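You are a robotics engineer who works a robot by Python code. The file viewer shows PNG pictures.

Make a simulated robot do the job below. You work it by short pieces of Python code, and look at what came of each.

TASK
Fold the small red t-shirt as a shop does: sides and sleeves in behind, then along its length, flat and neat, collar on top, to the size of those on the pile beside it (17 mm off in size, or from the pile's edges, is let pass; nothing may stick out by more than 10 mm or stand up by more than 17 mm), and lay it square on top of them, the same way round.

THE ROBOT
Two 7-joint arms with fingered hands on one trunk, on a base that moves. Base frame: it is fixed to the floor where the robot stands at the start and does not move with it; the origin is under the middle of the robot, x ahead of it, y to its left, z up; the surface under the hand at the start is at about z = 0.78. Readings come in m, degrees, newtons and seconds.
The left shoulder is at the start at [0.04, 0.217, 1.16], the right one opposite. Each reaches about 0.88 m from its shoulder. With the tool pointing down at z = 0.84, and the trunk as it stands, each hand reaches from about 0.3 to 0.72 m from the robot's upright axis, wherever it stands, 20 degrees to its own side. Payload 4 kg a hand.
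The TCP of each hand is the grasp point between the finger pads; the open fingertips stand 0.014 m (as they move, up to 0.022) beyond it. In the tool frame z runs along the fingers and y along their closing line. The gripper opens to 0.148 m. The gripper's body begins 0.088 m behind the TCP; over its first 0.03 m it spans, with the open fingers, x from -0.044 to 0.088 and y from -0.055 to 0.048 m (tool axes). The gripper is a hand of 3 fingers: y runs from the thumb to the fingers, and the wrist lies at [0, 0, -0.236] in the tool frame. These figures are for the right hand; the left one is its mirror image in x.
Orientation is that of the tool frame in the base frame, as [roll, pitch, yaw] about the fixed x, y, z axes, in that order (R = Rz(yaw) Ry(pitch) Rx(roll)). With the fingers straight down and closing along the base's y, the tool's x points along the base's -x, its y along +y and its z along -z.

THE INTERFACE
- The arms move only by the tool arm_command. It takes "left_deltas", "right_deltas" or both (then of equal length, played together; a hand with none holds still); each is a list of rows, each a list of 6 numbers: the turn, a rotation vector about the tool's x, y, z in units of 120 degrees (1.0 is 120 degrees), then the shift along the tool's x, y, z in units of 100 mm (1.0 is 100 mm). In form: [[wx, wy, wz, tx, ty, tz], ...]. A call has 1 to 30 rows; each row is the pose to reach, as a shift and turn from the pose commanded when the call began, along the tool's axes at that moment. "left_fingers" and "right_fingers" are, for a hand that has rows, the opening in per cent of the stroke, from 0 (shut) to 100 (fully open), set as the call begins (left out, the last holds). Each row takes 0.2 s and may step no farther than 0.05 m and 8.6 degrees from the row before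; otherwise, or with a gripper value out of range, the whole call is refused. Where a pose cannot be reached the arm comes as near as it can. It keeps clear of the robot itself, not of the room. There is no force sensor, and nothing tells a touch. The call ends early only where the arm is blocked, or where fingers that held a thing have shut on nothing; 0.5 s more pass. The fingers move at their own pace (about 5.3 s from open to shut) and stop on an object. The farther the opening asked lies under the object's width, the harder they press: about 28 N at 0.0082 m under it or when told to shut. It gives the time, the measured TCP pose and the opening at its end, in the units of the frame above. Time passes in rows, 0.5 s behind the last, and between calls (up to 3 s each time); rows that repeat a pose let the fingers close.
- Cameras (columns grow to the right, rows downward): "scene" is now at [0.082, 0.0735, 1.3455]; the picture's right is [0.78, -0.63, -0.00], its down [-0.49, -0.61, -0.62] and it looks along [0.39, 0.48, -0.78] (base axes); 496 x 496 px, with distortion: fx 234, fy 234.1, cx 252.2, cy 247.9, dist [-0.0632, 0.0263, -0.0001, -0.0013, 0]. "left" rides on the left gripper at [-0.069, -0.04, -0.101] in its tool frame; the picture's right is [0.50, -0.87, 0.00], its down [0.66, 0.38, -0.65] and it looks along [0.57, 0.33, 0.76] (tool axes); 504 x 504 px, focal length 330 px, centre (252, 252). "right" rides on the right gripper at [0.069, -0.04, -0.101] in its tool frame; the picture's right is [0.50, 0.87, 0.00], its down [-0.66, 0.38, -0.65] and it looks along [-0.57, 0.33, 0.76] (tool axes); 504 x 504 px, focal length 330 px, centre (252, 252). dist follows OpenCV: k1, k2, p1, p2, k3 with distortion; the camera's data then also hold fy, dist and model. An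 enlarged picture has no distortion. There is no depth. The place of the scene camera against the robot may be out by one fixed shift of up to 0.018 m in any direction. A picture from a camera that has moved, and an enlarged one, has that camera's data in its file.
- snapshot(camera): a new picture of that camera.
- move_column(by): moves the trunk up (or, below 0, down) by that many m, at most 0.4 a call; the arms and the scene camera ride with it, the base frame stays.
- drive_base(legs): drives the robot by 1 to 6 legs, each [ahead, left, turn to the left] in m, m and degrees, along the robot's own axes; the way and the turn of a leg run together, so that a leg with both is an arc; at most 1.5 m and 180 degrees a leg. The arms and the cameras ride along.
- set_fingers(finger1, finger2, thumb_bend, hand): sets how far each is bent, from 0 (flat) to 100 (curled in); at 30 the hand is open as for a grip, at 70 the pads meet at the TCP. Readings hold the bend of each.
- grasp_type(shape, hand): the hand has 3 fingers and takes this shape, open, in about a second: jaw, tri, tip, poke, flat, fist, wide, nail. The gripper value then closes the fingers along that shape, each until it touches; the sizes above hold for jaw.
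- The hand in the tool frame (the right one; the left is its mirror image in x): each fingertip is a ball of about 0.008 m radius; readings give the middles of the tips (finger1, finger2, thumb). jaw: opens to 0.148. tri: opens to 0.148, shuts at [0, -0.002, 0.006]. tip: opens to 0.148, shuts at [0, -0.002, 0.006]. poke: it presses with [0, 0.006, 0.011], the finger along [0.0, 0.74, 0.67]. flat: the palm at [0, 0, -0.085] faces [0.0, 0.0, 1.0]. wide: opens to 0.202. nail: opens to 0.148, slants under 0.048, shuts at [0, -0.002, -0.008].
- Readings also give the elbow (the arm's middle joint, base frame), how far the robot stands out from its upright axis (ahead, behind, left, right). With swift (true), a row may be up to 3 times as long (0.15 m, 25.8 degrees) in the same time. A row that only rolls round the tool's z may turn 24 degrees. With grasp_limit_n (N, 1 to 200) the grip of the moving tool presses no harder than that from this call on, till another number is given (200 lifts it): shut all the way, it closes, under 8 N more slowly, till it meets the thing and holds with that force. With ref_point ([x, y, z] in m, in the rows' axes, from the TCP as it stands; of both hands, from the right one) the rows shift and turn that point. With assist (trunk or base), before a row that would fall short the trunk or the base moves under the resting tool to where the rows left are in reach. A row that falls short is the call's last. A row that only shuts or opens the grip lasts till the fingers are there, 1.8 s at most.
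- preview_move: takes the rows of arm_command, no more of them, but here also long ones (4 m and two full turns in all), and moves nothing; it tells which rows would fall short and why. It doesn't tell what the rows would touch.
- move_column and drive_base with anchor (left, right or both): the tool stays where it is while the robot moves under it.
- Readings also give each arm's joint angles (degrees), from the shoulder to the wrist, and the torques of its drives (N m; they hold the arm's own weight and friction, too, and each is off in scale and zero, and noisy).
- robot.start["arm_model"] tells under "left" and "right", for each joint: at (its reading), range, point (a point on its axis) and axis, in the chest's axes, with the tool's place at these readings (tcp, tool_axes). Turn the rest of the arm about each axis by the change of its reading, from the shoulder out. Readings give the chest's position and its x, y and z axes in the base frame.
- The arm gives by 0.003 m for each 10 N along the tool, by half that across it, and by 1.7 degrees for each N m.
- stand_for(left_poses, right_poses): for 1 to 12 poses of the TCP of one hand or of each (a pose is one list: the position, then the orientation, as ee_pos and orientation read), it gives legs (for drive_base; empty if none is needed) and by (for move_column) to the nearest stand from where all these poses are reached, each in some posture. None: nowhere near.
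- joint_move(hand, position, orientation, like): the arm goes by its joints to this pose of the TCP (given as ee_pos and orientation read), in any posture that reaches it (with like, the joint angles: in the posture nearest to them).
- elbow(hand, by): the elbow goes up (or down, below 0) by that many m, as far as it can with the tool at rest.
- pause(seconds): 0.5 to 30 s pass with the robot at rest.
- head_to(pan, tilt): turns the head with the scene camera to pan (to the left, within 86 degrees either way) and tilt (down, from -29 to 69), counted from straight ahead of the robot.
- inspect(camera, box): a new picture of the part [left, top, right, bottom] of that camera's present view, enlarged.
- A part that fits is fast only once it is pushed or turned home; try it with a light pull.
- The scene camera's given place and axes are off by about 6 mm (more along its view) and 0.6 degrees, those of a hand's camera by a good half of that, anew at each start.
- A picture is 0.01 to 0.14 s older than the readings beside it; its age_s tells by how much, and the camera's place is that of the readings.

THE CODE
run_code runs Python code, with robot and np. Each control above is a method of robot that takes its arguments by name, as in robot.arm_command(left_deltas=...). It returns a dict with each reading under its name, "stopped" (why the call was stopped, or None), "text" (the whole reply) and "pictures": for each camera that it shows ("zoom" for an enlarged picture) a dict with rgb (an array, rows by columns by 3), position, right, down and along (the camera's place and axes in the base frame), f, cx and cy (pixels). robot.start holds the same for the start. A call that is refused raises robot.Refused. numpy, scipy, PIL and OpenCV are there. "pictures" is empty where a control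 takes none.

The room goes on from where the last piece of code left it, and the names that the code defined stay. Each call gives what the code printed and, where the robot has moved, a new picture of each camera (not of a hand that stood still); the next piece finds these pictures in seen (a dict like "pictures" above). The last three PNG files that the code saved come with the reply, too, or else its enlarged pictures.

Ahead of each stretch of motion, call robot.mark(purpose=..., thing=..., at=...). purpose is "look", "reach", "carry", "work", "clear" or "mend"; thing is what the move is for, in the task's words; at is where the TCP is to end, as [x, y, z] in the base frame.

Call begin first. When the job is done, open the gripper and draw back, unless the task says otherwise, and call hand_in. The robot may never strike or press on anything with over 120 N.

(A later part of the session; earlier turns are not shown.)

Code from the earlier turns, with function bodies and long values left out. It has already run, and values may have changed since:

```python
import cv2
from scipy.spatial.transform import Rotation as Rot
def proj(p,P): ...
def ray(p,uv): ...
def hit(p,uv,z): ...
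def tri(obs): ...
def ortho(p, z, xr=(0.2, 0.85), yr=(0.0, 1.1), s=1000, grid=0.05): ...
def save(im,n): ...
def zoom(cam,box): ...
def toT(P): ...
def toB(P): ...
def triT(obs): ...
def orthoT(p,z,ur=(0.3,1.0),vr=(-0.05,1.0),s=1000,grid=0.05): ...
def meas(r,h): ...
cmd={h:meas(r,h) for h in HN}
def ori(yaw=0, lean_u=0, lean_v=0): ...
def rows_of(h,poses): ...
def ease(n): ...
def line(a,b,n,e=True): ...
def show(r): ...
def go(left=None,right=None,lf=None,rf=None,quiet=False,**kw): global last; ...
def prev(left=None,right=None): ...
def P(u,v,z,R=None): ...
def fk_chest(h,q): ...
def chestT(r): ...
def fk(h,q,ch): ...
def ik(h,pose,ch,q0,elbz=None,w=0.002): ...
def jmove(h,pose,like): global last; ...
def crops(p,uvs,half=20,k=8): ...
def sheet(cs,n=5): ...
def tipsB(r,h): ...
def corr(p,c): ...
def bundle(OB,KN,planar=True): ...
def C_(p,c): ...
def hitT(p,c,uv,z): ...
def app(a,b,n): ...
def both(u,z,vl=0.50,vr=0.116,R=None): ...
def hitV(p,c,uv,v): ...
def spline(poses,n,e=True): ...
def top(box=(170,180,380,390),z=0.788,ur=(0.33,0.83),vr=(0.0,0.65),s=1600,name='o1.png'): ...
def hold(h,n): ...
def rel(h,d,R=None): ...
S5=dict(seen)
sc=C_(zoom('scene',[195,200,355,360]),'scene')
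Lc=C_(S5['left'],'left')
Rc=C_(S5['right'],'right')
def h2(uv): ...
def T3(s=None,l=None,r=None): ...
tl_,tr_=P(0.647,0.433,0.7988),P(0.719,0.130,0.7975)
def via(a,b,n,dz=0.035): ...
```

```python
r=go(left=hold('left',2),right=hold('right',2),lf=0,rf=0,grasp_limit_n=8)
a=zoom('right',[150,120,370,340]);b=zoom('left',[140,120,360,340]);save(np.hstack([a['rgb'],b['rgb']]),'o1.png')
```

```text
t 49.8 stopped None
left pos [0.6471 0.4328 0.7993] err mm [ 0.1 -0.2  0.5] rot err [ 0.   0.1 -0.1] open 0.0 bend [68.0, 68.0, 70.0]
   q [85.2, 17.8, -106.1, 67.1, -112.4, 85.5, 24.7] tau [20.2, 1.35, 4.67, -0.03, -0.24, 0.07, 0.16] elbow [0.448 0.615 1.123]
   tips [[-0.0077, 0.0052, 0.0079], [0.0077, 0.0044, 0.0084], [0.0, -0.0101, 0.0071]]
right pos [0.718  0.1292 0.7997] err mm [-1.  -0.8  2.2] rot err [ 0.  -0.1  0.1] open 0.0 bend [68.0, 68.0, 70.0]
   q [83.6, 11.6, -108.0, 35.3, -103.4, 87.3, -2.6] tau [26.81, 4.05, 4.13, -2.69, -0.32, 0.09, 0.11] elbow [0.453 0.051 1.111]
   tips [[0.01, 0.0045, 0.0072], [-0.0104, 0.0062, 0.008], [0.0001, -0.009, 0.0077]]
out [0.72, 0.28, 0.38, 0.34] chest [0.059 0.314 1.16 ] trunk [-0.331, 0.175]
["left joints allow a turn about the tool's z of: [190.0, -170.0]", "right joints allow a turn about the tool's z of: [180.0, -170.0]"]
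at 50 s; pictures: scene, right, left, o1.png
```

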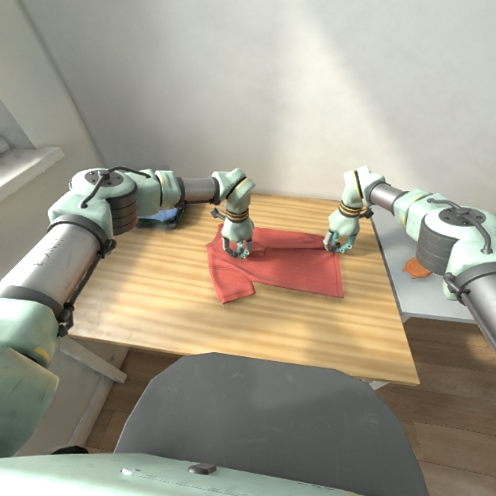

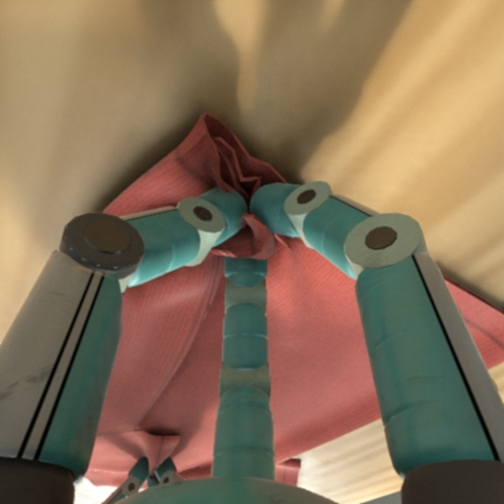

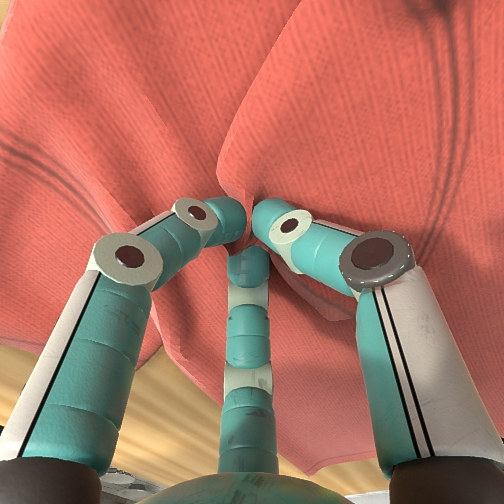

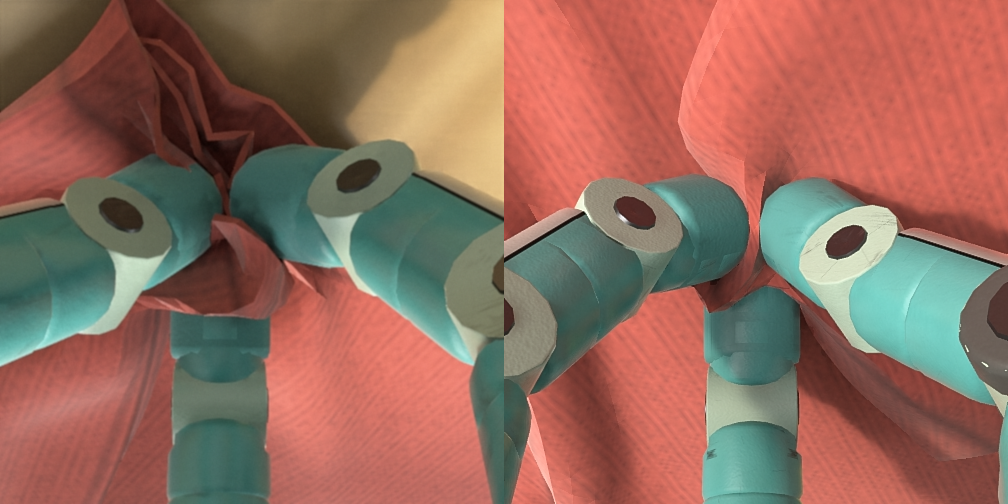

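```python
r=go(left=line(cmd['left'],P(0.665,0.435,0.86),5),right=line(cmd['right'],P(0.735,0.128,0.84,ori(lean_u=5)),5))
a=zoom('right',[130,70,390,330]);b=zoom('scene',[190,180,380,370]);save(np.hstack([a['rgb'][:496],b['rgb']]),'o1.png')
```

```text
t 53.3 stopped None
left pos [0.6652 0.4349 0.86  ] err mm [ 0.2 -0.1  0. ] rot err [ 0.   0.2 -0.1] open 0.0 bend [68.0, 68.0, 70.0]
   q [91.2, 17.1, -105.9, 64.4, -109.3, 91.3, 19.1] tau [22.38, 1.46, 5.24, -0.6, -0.27, 0.01, 0.18] elbow [0.451 0.61  1.16 ]
   tips [[-0.0077, 0.0052, 0.0079], [0.0077, 0.0044, 0.0084], [0.0004, -0.009, 0.0069]]
right pos [0.7331 0.1269 0.842 ] err mm [-1.9 -1.1  2. ] rot err [0.2 0.1 0.1] open 0.0 bend [68.0, 68.0, 70.0]
   q [88.2, 15.5, -107.5, 44.1, -105.1, 85.0, 3.4] tau [30.01, 4.32, 6.17, -3.25, -0.51, -0.05, 0.12] elbow [0.452 0.027 1.141]
   tips [[0.01, 0.0045, 0.0072], [-0.0093, 0.006, 0.0072], [0.0001, -0.009, 0.0077]]
out [0.73, 0.28, 0.37, 0.36] chest [0.06  0.314 1.16 ] trunk [-0.331, 0.175]
["left joints allow a turn about the tool's z of: [190.0, -160.0]", "right joints allow a turn about the tool's z of: [170.0, -170.0]"]
at 54 s; pictures: scene, right, left, o1.png
```

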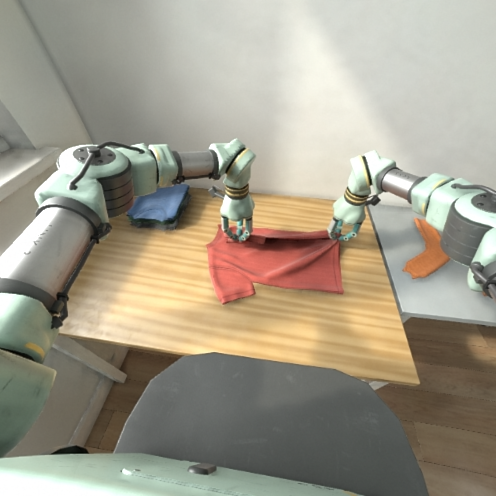

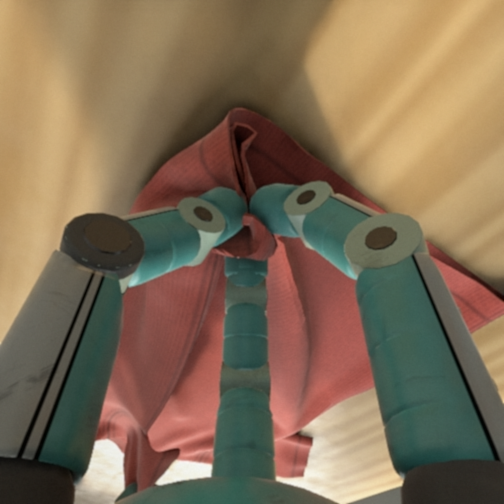

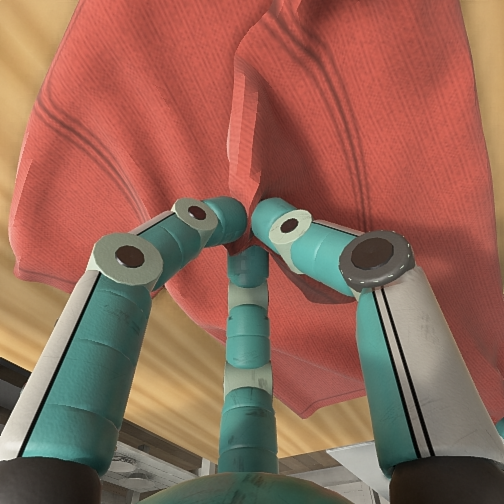

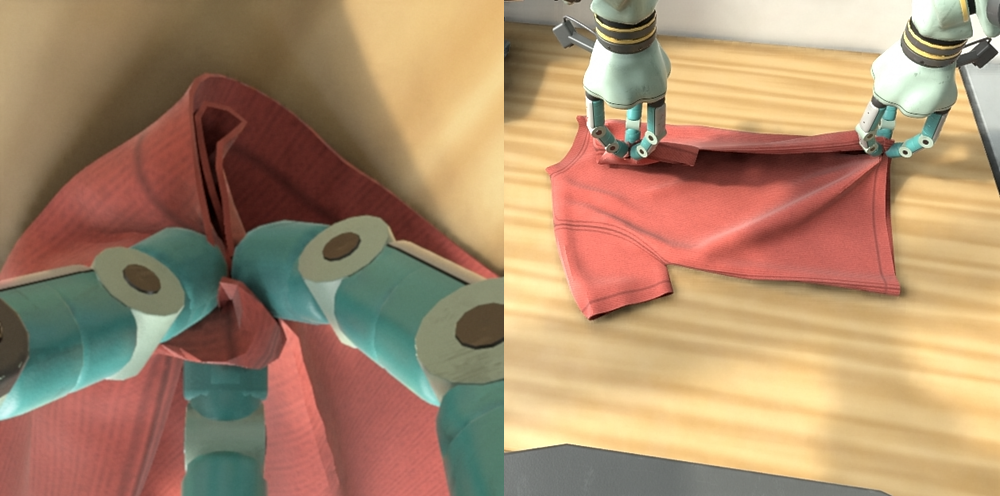

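```python
robot.mark(purpose='mend',thing='red t-shirt (free the back layer from the right pinch)',at=list(toB([0.72,0.127,0.81])))
r=go(right=line(cmd['right'],P(0.720,0.127,0.808),4),quiet=True)
r=go(right=hold('right',1),rf=35,quiet=True)
r=go(left=line(cmd['left'],P(0.72,0.44,0.925,ori(lean_u=3)),7),right=line(cmd['right'],P(0.725,0.105,0.86,ori(lean_u=3)),7))
a=zoom('right',[100,40,400,340]);b=zoom('scene',[190,160,380,350]);save(np.hstack([a['rgb'][:496],b['rgb']]),'o1.png')
```

```text
["right joints allow a turn about the tool's z of: [180.0, -160.0]"]
["right joints allow a turn about the tool's z of: [180.0, -160.0]"]
t 59.0 stopped None
left pos [0.7198 0.4405 0.9243] err mm [-0.2  0.5 -0.7] rot err [ 0.1  0.2 -0.2] open 0.0 bend [68.0, 68.0, 70.0]
   q [96.0, 10.9, -106.4, 46.8, -106.3, 96.5, 4.9] tau [23.83, 1.77, 4.52, -0.69, -0.34, -0.13, 0.2] elbow [0.456 0.571 1.19 ]
   tips [[-0.0077, 0.0052, 0.0079], [0.0077, 0.0044, 0.0084], [0.0004, -0.009, 0.0069]]
right pos [0.7232 0.1044 0.8613] err mm [-1.8 -0.6  1.3] rot err [0.2 0.  0.1] open 0.0518 bend [56.0, 56.0, 56.0]
   q [90.7, 18.8, -108.2, 47.2, -104.4, 88.4, 1.2] tau [30.39, 3.64, 6.3, -3.28, -0.35, 0.1, 0.12] elbow [0.448 0.006 1.156]
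   tips [[0.0296, 0.0163, 0.0056], [-0.0304, 0.0169, 0.0063], [-0.0002, -0.0339, 0.0057]]
out [0.74, 0.28, 0.33, 0.38] chest [0.06  0.313 1.16 ] trunk [-0.331, 0.175]
["left joints allow a turn about the tool's z of: [170.0, -170.0]", "right joints allow a turn about the tool's z of: [180.0, -170.0]"]
at 59 s; pictures: scene, right, left, o1.png
```

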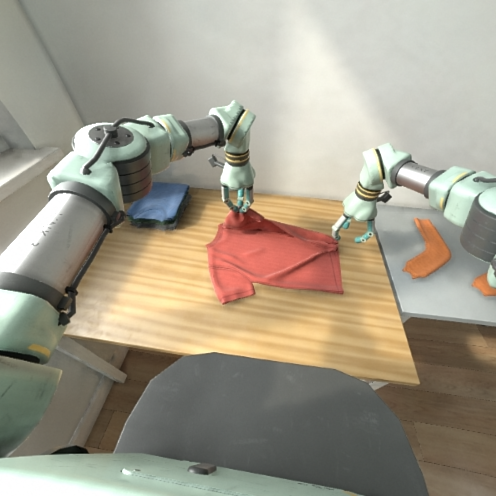

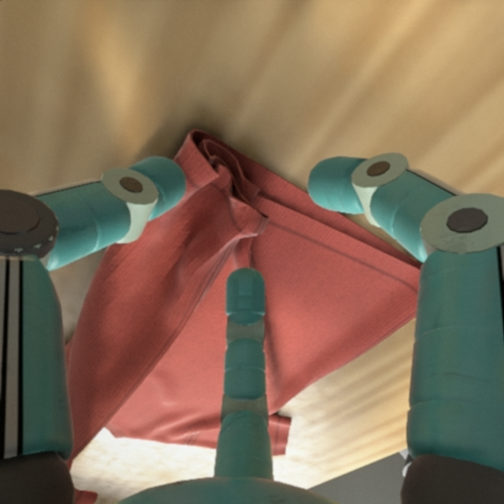

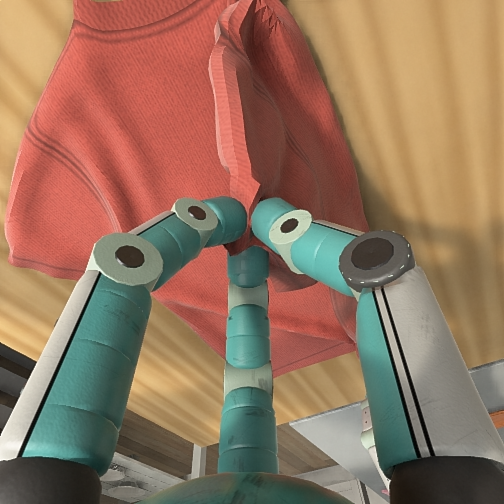

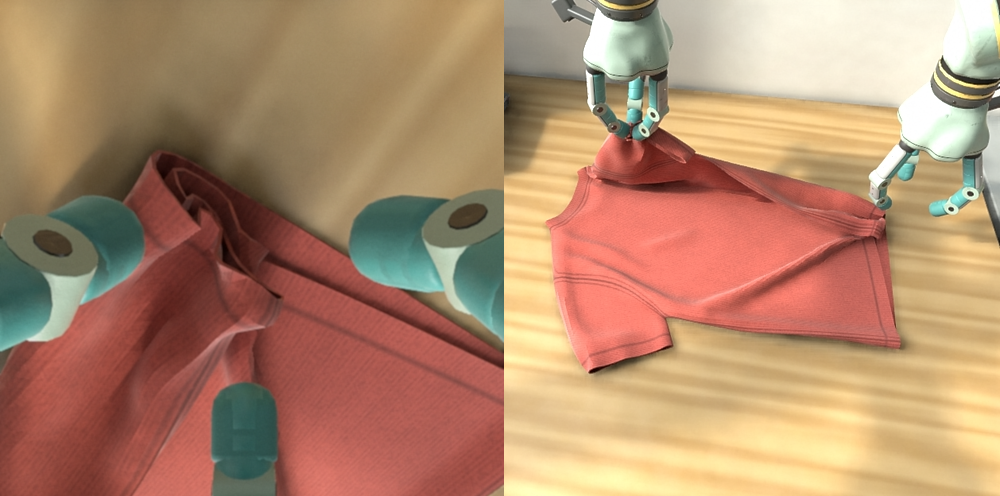

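```python
robot.mark(purpose='mend',thing='red t-shirt (pull the bunched shoulder open)',at=list(toB([0.83,0.42,0.985])))
t=P(0.83,0.42,0.985,ori(lean_u=30))
prev([t])
r=go(left=line(cmd['left'],t,8))
a=zoom('left',[100,0,400,300]);b=zoom('scene',[180,150,380,350]);save(np.hstack([a['rgb'][:496],b['rgb']]),'o1.png')
```

```text
every row is in reach
left fingertips at the last pose, as now bent (base frame): [[0.712, 0.604, 0.976], [0.715, 0.589, 0.976], [0.725, 0.598, 0.983]]
t 61.3 stopped None
left pos [0.8302 0.42   0.985 ] err mm [0.2 0.  0. ] rot err [ 0.2  0.2 -0.2] open 0.0 bend [68.0, 68.0, 70.0]
   q [97.0, 7.2, -102.6, 41.2, -115.3, 74.0, 16.8] tau [23.74, 0.91, 4.19, -1.34, -0.55, -0.55, 0.17] elbow [0.457 0.547 1.199]
   tips [[-0.0077, 0.0052, 0.0079], [0.0077, 0.0044, 0.0084], [0.0004, -0.009, 0.0069]]
right pos [0.7232 0.1044 0.8614] err mm [-1.8 -0.6  1.4] rot err [0.2 0.  0.1] open 0.0518 bend [56.0, 56.0, 56.0]
   q [90.7, 18.8, -108.2, 47.2, -104.4, 88.4, 1.2] tau [29.7, 4.23, 6.5, -3.06, -0.29, 0.01, 0.12] elbow [0.448 0.006 1.156]
   tips [[0.0296, 0.0163, 0.0056], [-0.0304, 0.0169, 0.0063], [-0.0002, -0.0339, 0.0057]]
out [0.81, 0.28, 0.31, 0.38] chest [0.06  0.313 1.16 ] trunk [-0.331, 0.175]
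["left joints allow a turn about the tool's z of: [190.0, -160.0]"]
at 62 s; pictures: scene, left, o1.png
```

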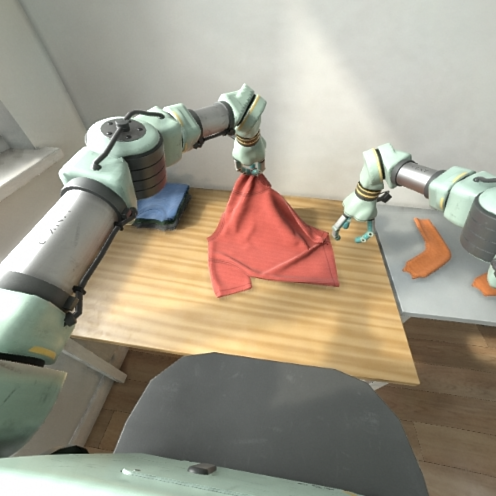

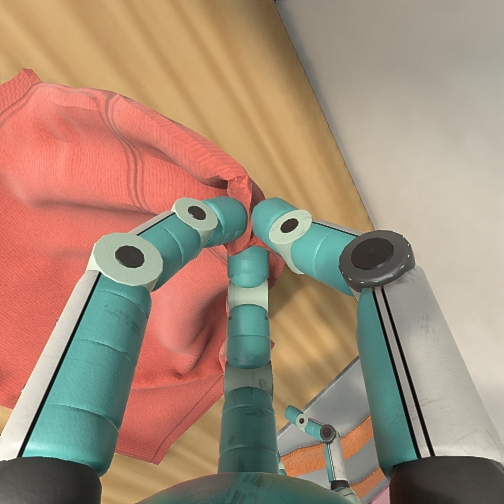

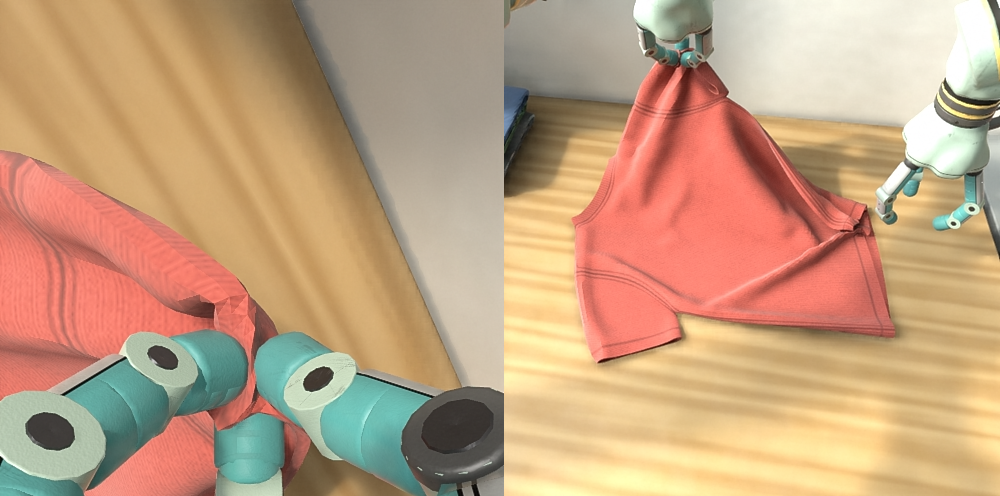

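```python
rr_=robot.snapshot(camera='right')['pictures']['right']
a=zoom('right',[130,130,350,350]);b=zoom('scene',[280,205,363,288]);save(np.hstack([rr_['rgb'][:496],a['rgb'][:496],b['rgb']]),'o2.png')
c=top(ur=(0.4,0.9))
```

```text
at 62 s; pictures: o2.png, o1.png
```

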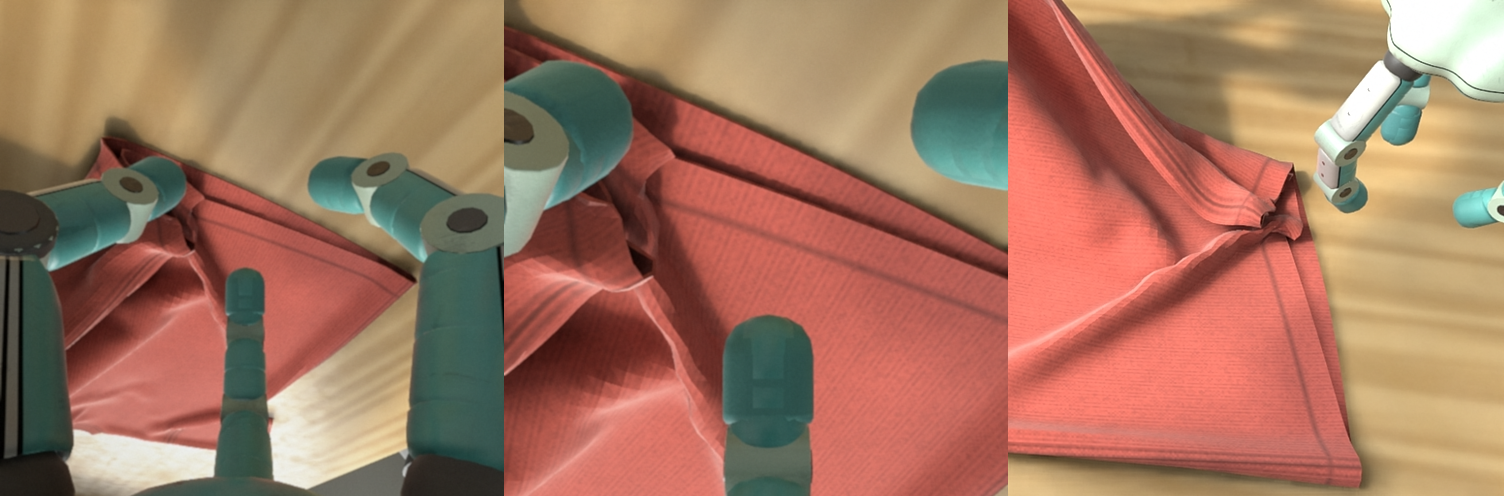

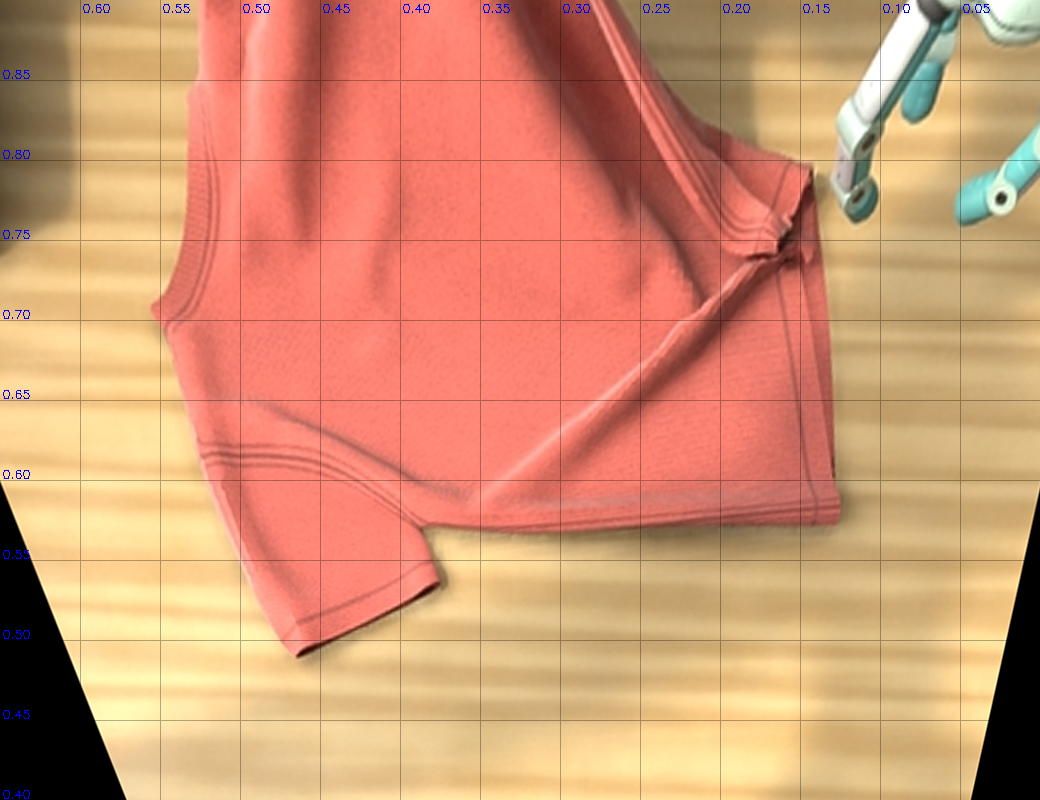

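```python
A_=C_(a,'right');B_=C_(b,'scene')
print('corner',triT([(A_,(146,281)),(B_,(258,227))]))
def polymatch(pa_,ptsA,pb_,ptsB):
    ptsB=np.array(ptsB,float); out=[]
    for uv in ptsA:
        best=None
        for i in range(len(ptsB)-1):
            for t in np.linspace(0,1,30):
                X_,e=tri([(pa_,uv),(pb_,ptsB[i]*(1-t)+ptsB[i+1]*t)])
                if best is None or e[0]<best[1]: best=(toT(X_).round(4),round(e[0],4))
        out.append(best); print(uv,best)
    return out
_=polymatch(A_,[(146,281),(125,290),(100,290),(60,320),(20,352),(0,368)],B_,[(262,226),(225,226),(195,222),(175,195),(150,160),(110,100),(60,30)])
save(np.hstack([cv2.resize(a['rgb'][:496],None,fx=1.5,fy=1.5),cv2.resize(b['rgb'],None,fx=1.5,fy=1.5)]),'o1.png')
```

```text
corner (array([0.7232, 0.1675, 0.8083]), array([0.0014, 0.0014]))
(146, 281) (array([0.7237, 0.1708, 0.8062]), 0.0001)
(125, 290) (array([0.7265, 0.1809, 0.8018]), 0.0)
(100, 290) (array([0.7318, 0.1897, 0.7964]), 0.0001)
(60, 320) (array([0.7381, 0.2042, 0.7999]), 0.0)
(20, 352) (array([0.7444, 0.2139, 0.8085]), 0.0002)
(0, 368) (array([0.7477, 0.2189, 0.8129]), 0.0001)
at 62 s; pictures: o1.png
```

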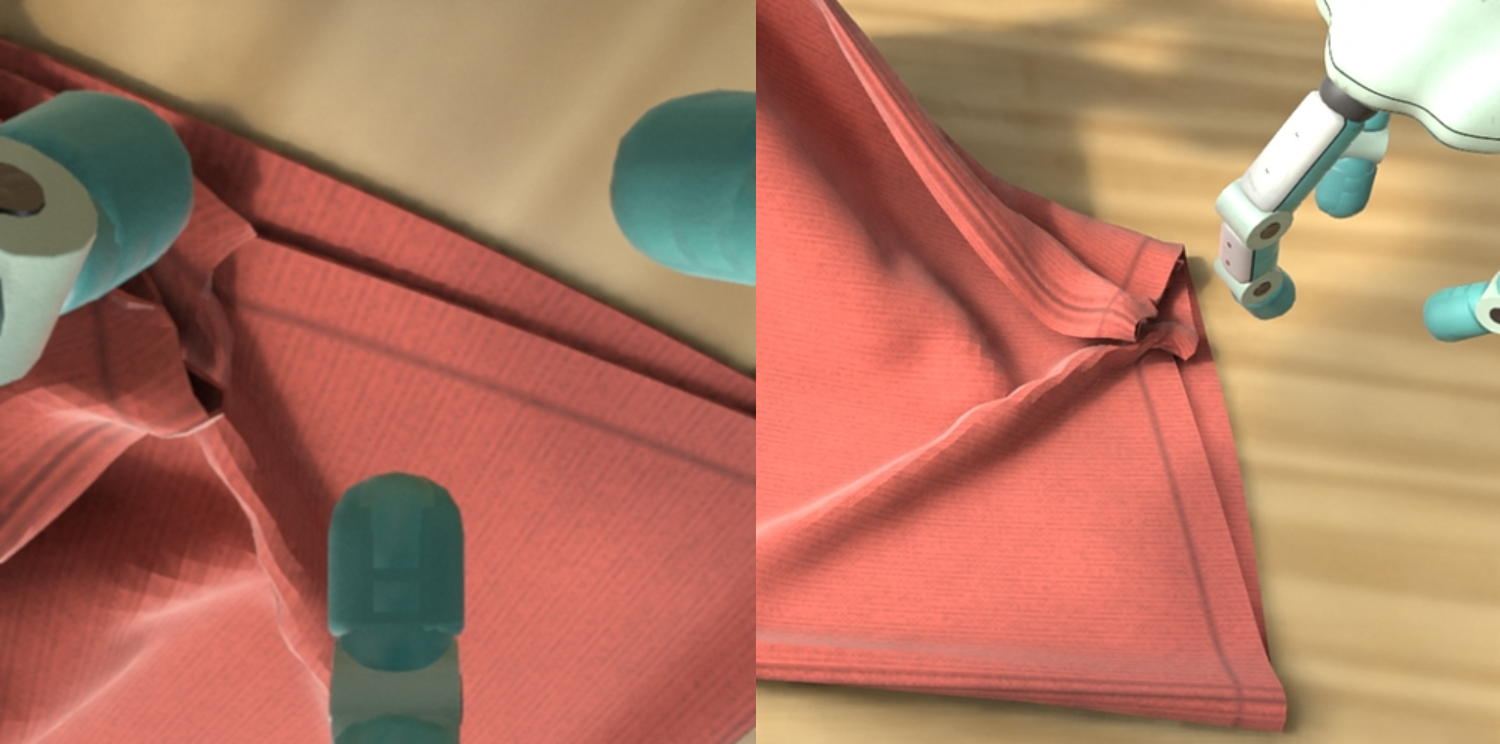

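```python
robot.mark(purpose='mend',thing='red t-shirt (lift the flap corner off the body)',at=list(toB([0.825,0.41,1.02])))
r=go(left=line(cmd['left'],P(0.825,0.41,1.02,ori(lean_u=30)),4))
rr_=robot.snapshot(camera='right')['pictures']['right']
a=zoom('right',[60,130,310,380]);b=zoom('scene',[270,195,353,278]);save(np.hstack([cv2.resize(a['rgb'][:496],None,fx=1.5,fy=1.5),cv2.resize(b['rgb'],None,fx=1.5,fy=1.5)]),'o1.png');save(rr_['rgb'],'o2.png')
```

```text
t 63.1 stopped None
left pos [0.8254 0.4093 1.0198] err mm [ 0.4 -0.7 -0.2] rot err [ 0.2  0.2 -0.2] open 0.0 bend [68.0, 68.0, 70.0]
   q [100.3, 6.2, -102.6, 41.3, -114.5, 77.5, 15.8] tau [24.12, 1.82, 4.26, -1.12, -0.63, -0.37, 0.18] elbow [0.454 0.541 1.22 ]
   tips [[-0.0077, 0.0052, 0.0079], [0.0077, 0.0044, 0.0084], [0.0004, -0.009, 0.0069]]
right pos [0.7233 0.1042 0.8613] err mm [-1.7 -0.8  1.3] rot err [0.2 0.  0.1] open 0.0518 bend [56.0, 56.0, 56.0]
   q [90.7, 18.8, -108.2, 47.2, -104.4, 88.4, 1.2] tau [28.79, 3.67, 6.51, -3.35, -0.35, 0.0, 0.06] elbow [0.448 0.006 1.156]
   tips [[0.0296, 0.0163, 0.0056], [-0.0304, 0.0169, 0.0063], [-0.0002, -0.0339, 0.0057]]
out [0.8, 0.28, 0.3, 0.38] chest [0.06  0.313 1.16 ] trunk [-0.331, 0.175]
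["left joints allow a turn about the tool's z of: [190.0, -160.0]"]
at 64 s; pictures: scene, left, o1.png, o2.png
```

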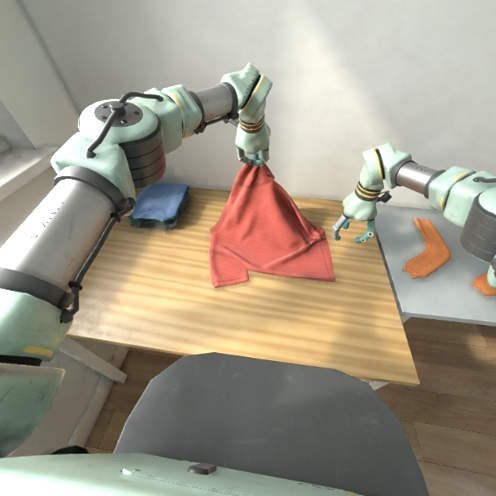

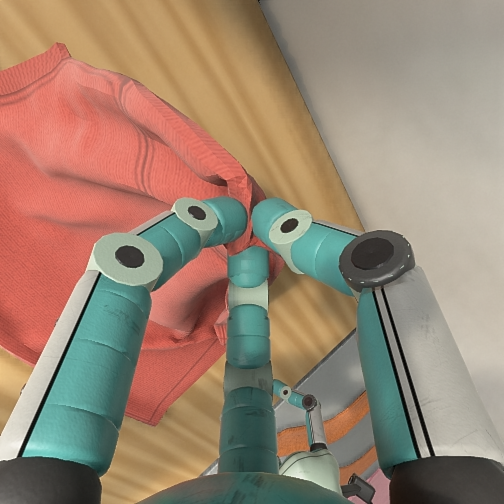

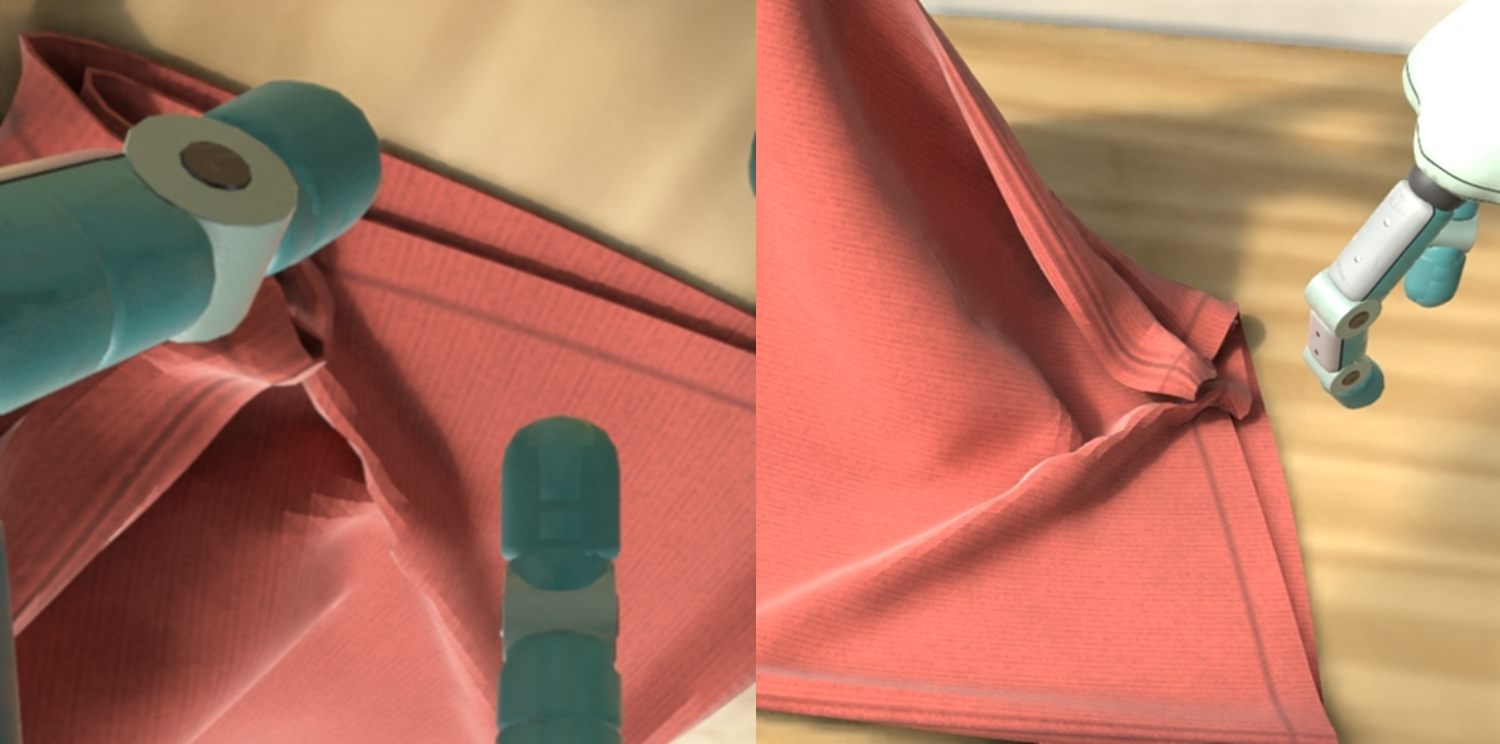

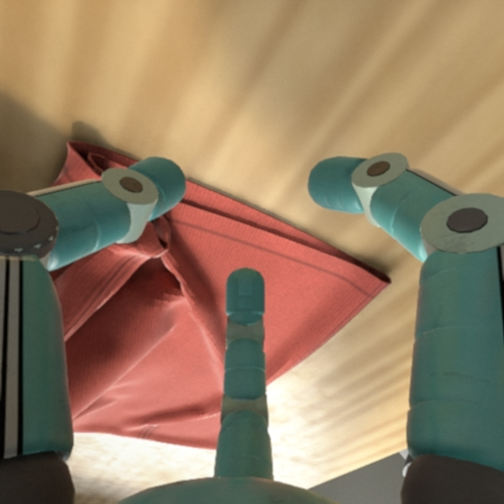

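```python
A_=C_(a,'right');B_=C_(b,'scene')
def s15(L,dx=0): return [((x-dx)/1.5,y/1.5) for x,y in L]
print('corner',triT([(A_,s15([(325,362)])[0]),(B_,s15([(1197,399)],756)[0])]))
print('silhouette');_=polymatch(A_,s15([(270,388),(200,445),(100,545),(15,630)]),B_,s15([(1197,399),(1160,393),(1125,385),(1085,330),(1040,250),(990,150),(930,30)],756))
print('seam');_=polymatch(A_,s15([(240,392),(190,420),(130,470),(70,525),(20,570)]),B_,s15([(1200,380),(1160,366),(1125,352),(1090,285),(1040,212),(980,110)],756))
print('ridge');_=polymatch(A_,s15([(310,385),(350,440),(372,490),(395,560)]),B_,s15([(1200,402),(1150,405),(1100,437),(1050,460),(1010,490),(900,545)],756))
print('fold corner',triT([(A_,s15([(22,35)])[0]),(B_,s15([(1238,303)],756)[0])]))
c=top(ur=(0.45,0.95))
```

```text
corner (array([0.7385, 0.178 , 0.8057]), array([0.0001, 0.0001]))
silhouette
(180.0, 258.6666666666667) (array([0.7456, 0.1958, 0.8009]), 0.0)
(133.33333333333334, 296.6666666666667) (array([0.7535, 0.2125, 0.8085]), 0.0002)
(66.66666666666667, 363.3333333333333) (array([0.7632, 0.2306, 0.8288]), 0.0002)
(10.0, 420.0) (array([0.7703, 0.2432, 0.8453]), 0.0002)
seam
(160.0, 261.3333333333333) (array([0.751 , 0.1923, 0.8089]), 0.0)
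(126.66666666666667, 280.0) (array([0.7575, 0.2053, 0.8093]), 0.0002)
(86.66666666666667, 313.3333333333333) (array([0.7641, 0.2144, 0.8206]), 0.0002)
(46.666666666666664, 350.0) (array([0.7695, 0.2231, 0.8317]), 0.0001)
(13.333333333333334, 380.0) (array([0.7743, 0.2314, 0.8399]), 0.0002)
ridge
(206.66666666666666, 256.6666666666667) (array([0.7385, 0.19  , 0.8011]), 0.0)
(233.33333333333334, 293.3333333333333) (array([0.727 , 0.188 , 0.8136]), 0.0001)
(248.0, 326.6666666666667) (array([0.719 , 0.1906, 0.8216]), 0.0)
(263.3333333333333, 373.3333333333333) (array([0.7089, 0.1978, 0.8305]), 0.0)
fold corner (array([0.8142, 0.1533, 0.786 ]), array([0.0012, 0.0012]))
at 64 s; pictures: o1.png
```

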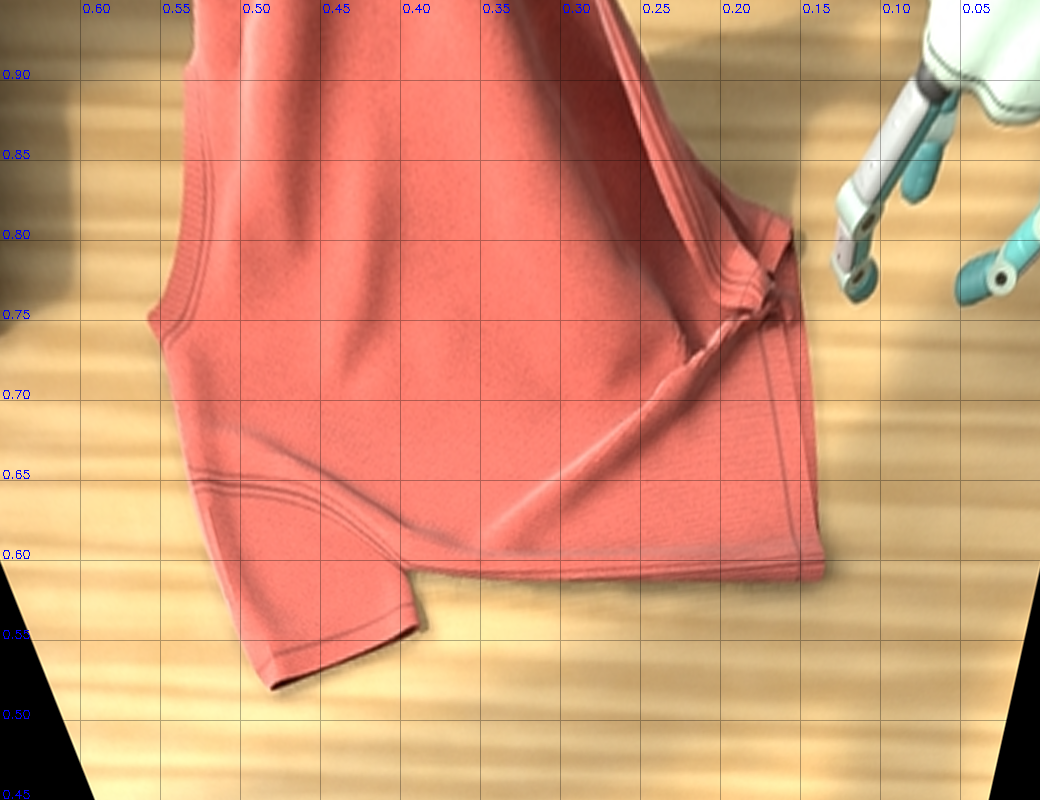

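```python
robot.mark(purpose='mend',thing='red t-shirt (far hem corner)',at=list(toB([0.765,0.211,0.813])))
Rg=ori(yaw=25,lean_u=14)
t=P(0.766,0.211,0.8125,Rg)
path=spline([cmd['right'],P(0.748,0.178,0.845,Rg),t],9)
prev(right=path)
r=go(right=path,rf=25)
a=zoom('right',[130,110,380,360]);b=zoom('scene',[270,195,353,278]);save(np.hstack([cv2.resize(a['rgb'][:496],None,fx=1.5,fy=1.5),cv2.resize(b['rgb'],None,fx=1.5,fy=1.5)]),'o1.png')
```

```text
every row is in reach
right fingertips at the last pose, as now bent (base frame): [[0.704, 0.343, 0.807], [0.668, 0.391, 0.801], [0.725, 0.398, 0.816]]
t 66.6 stopped None
left pos [0.8253 0.4105 1.0203] err mm [0.3 0.5 0.3] rot err [ 0.2  0.2 -0.2] open 0.0 bend [68.0, 68.0, 70.0]
   q [100.4, 6.3, -102.7, 41.5, -114.5, 77.5, 15.9] tau [23.74, 1.28, 3.95, -1.31, -0.55, -0.45, 0.17] elbow [0.454 0.542 1.22 ]
   tips [[-0.0077, 0.0052, 0.0079], [0.0077, 0.0044, 0.0084], [0.0004, -0.009, 0.0069]]
right pos [0.7647 0.21   0.8146] err mm [-1.3 -1.   2.1] rot err [-0.  -0.1 -0.1] open 0.0384 bend [60.0, 60.0, 59.0]
   q [84.3, 5.2, -107.2, 37.5, -108.4, 73.9, -10.6] tau [30.88, 4.06, 5.2, -3.16, -0.5, -0.11, 0.14] elbow [0.457 0.094 1.116]
   tips [[0.0227, 0.013, 0.0062], [-0.0232, 0.0133, 0.0066], [0.0, -0.0275, 0.0061]]
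out [0.8, 0.28, 0.3, 0.3] chest [0.06  0.314 1.16 ] trunk [-0.331, 0.175]
["right joints allow a turn about the tool's z of: [190.0, -160.0]"]
at 67 s; pictures: scene, right, o1.png
```

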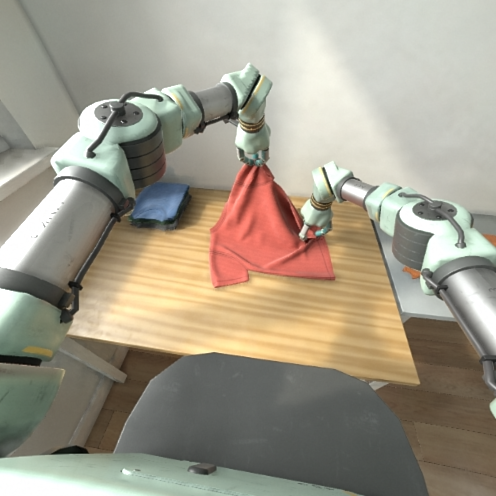

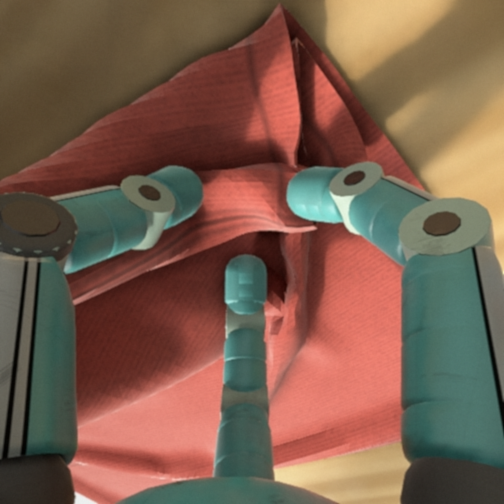

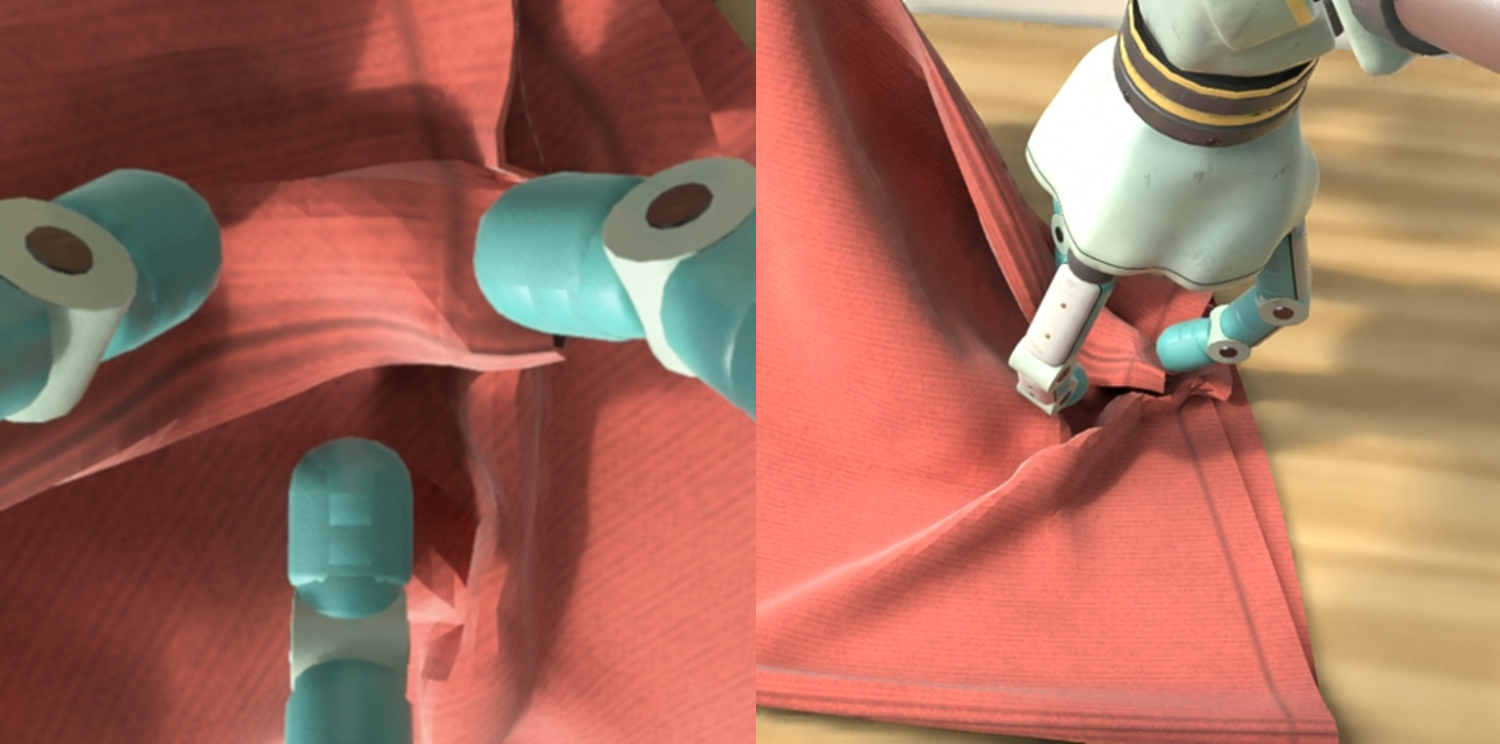

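```python
r=go(right=line(cmd['right'],rel('right',(0,-0.001,-0.005)),3)+[rel('right',(0,-0.001,-0.005))]*4,rf=0,grasp_limit_n=12)
a0=zoom('right',[130,110,380,360])
r=go(right=line(cmd['right'],P(0.79,0.19,0.865,ori(yaw=25,lean_u=20)),5))
a=zoom('right',[100,50,400,350]);b=zoom('scene',[260,180,370,290]);save(np.hstack([a0['rgb'][:496],a['rgb'][:496],b['rgb']]),'o1.png')
```

```text
t 68.8 stopped None
left pos [0.8253 0.4105 1.0203] err mm [0.3 0.5 0.3] rot err [ 0.2  0.2 -0.2] open 0.0 bend [68.0, 68.0, 70.0]
   q [100.4, 6.3, -102.7, 41.5, -114.5, 77.5, 15.9] tau [24.06, 1.29, 3.97, -1.38, -0.52, -0.42, 0.14] elbow [0.454 0.542 1.22 ]
   tips [[-0.0077, 0.0052, 0.0079], [0.0077, 0.0044, 0.0084], [0.0004, -0.009, 0.0069]]
right pos [0.7652 0.2087 0.8095] err mm [-0.8 -1.3  2. ] rot err [-0.   0.  -0.1] open 0.0 bend [69.0, 70.0, 70.0]
   q [83.7, 4.9, -107.1, 36.5, -108.2, 73.5, -11.2] tau [30.34, 3.9, 5.04, -2.97, -0.44, -0.15, 0.09] elbow [0.456 0.095 1.112]
   tips [[0.0072, 0.0028, 0.0066], [-0.0056, 0.0045, 0.0088], [0.0001, -0.0081, 0.0065]]
out [0.8, 0.28, 0.3, 0.3] chest [0.06  0.314 1.16 ] trunk [-0.331, 0.175]
["right joints allow a turn about the tool's z of: [190.0, -160.0]"]
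t 70.6 stopped None
left pos [0.8254 0.4105 1.0201] err mm [0.4 0.5 0.1] rot err [ 0.2  0.2 -0.2] open 0.0 bend [68.0, 68.0, 70.0]
   q [100.4, 6.3, -102.7, 41.5, -114.5, 77.5, 15.8] tau [23.67, 1.21, 3.67, -0.8, -0.58, -0.4, 0.13] elbow [0.454 0.542 1.22 ]
   tips [[-0.0077, 0.0052, 0.0079], [0.0077, 0.0044, 0.0084], [0.0004, -0.009, 0.0069]]
right pos [0.788  0.189  0.8669] err mm [-2.  -1.   1.9] rot err [-0.1  0.1  0. ] open 0.0 bend [69.0, 69.0, 70.0]
   q [89.3, 9.9, -107.1, 44.6, -110.5, 71.8, -6.8] tau [30.85, 4.11, 6.41, -3.28, -0.61, -0.25, 0.12] elbow [0.458 0.063 1.147]
   tips [[0.0062, 0.0038, 0.0075], [-0.0057, 0.0053, 0.0069], [0.0003, -0.0066, 0.0069]]
out [0.8, 0.28, 0.3, 0.33] chest [0.06  0.314 1.16 ] trunk [-0.331, 0.175]
["right joints allow a turn about the tool's z of: [190.0, -160.0]"]
at 71 s; pictures: scene, right, o1.png
```

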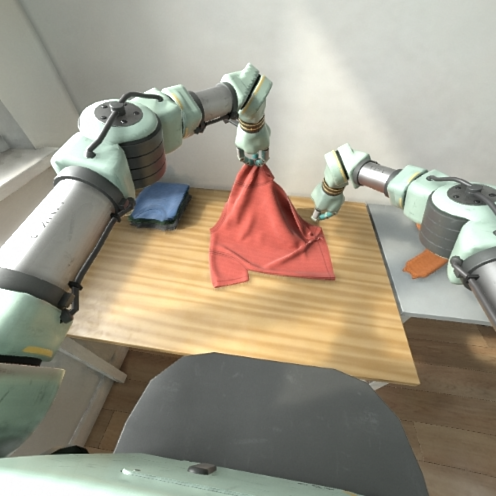

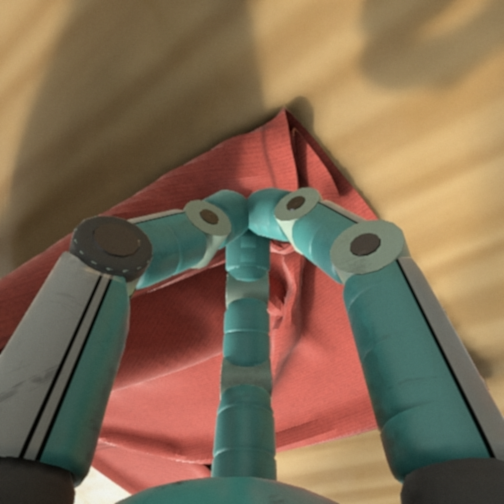

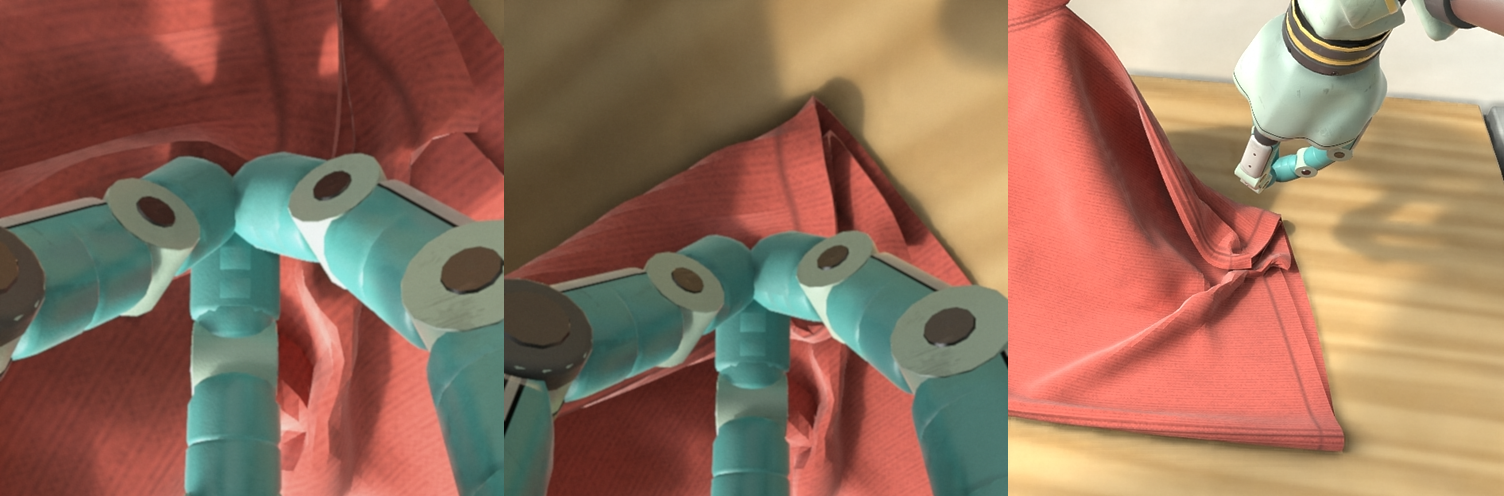

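```python
def oriAz(thumb_az,lean,az):
    ax=np.array([np.sin(np.radians(az)),-np.cos(np.radians(az)),0])
    return Rot.from_rotvec(ax*np.radians(lean)).as_matrix()@ori(yaw=thumb_az)
Rg=oriAz(-33,36,57); print(Rg.round(2))
tipc=np.array([0.768,0.221,0.828])+0.014*Rg[:,2]+0.005*Rg[:,1]
t=(tipc-0.006*Rg[:,2]+np.array([0.001,0.001,-0.002]),Rg); print(t[0])
pre=(t[0]-0.04*Rg[:,2],Rg)
path=line(cmd['right'],pre,9)+line(pre,t,4)
prev(right=path)
robot.mark(purpose='mend',thing='red t-shirt (far side seam by the hem)',at=list(toB(t[0])))
r=go(right=path,rf=36)
a=zoom('right',[110,90,400,380]);b=zoom('scene',[265,190,355,280]);save(np.hstack([cv2.resize(a['rgb'][:496],None,fx=1.5,fy=1.5),cv2.resize(b['rgb'],None,fx=1.5,fy=1.5)]),'o1.png')
```

```text
[[-0.44 -0.84  0.32]
 [-0.68  0.54  0.49]
 [-0.59 -0.   -0.81]]
[0.76736769 0.22866686 0.81952786]
every row is in reach
right fingertips at the last pose, as now bent (base frame): [[0.691, 0.395, 0.81], [0.694, 0.405, 0.819], [0.702, 0.396, 0.816]]
Traceback (most recent call last):
  File "code47", line 12, in <module>
    r=go(right=path,rf=36)
  File "code11", line 37, in go
    r=robot.arm_command(**a,**kw)
Refused: row 4 steps farther than a row can; nothing moved
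at 71 s; pictures: scene
```

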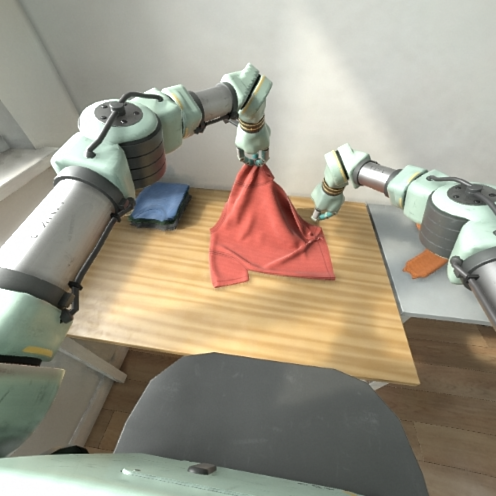

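```python
path=line(cmd['right'],pre,11)+line(pre,t,4)
r=go(right=path,rf=36)
a=zoom('right',[110,90,400,380]);b=zoom('scene',[265,190,355,280]);save(np.hstack([cv2.resize(a['rgb'][:496],None,fx=1.5,fy=1.5),cv2.resize(b['rgb'],None,fx=1.5,fy=1.5)]),'o1.png')
```

```text
t 75.0 stopped None
left pos [0.8253 0.4101 1.0203] err mm [0.3 0.1 0.3] rot err [ 0.2  0.2 -0.2] open 0.0 bend [68.0, 68.0, 70.0]
   q [100.4, 6.3, -102.7, 41.5, -114.5, 77.5, 15.8] tau [23.71, 1.2, 4.05, -1.02, -0.58, -0.44, 0.17] elbow [0.454 0.542 1.22 ]
   tips [[-0.0077, 0.0052, 0.0079], [0.0077, 0.0044, 0.0084], [0.0004, -0.009, 0.0069]]
right pos [0.766  0.2283 0.8212] err mm [-1.4 -0.3  1.7] rot err [0.  0.1 0.3] open 0.054 bend [56.0, 56.0, 55.0]
   q [74.4, 20.0, -84.8, 49.9, -95.9, 57.4, 38.4] tau [29.12, 3.75, 7.4, -1.41, -0.07, -0.3, 0.12] elbow [0.434 0.    1.068]
   tips [[0.0295, 0.0168, 0.0066], [-0.0303, 0.0178, 0.0059], [0.0002, -0.035, 0.0057]]
out [0.8, 0.28, 0.3, 0.38] chest [0.06  0.313 1.16 ] trunk [-0.331, 0.175]
["right joints allow a turn about the tool's z of: [130.0, -210.0]"]
at 75 s; pictures: scene, right, o1.png
```

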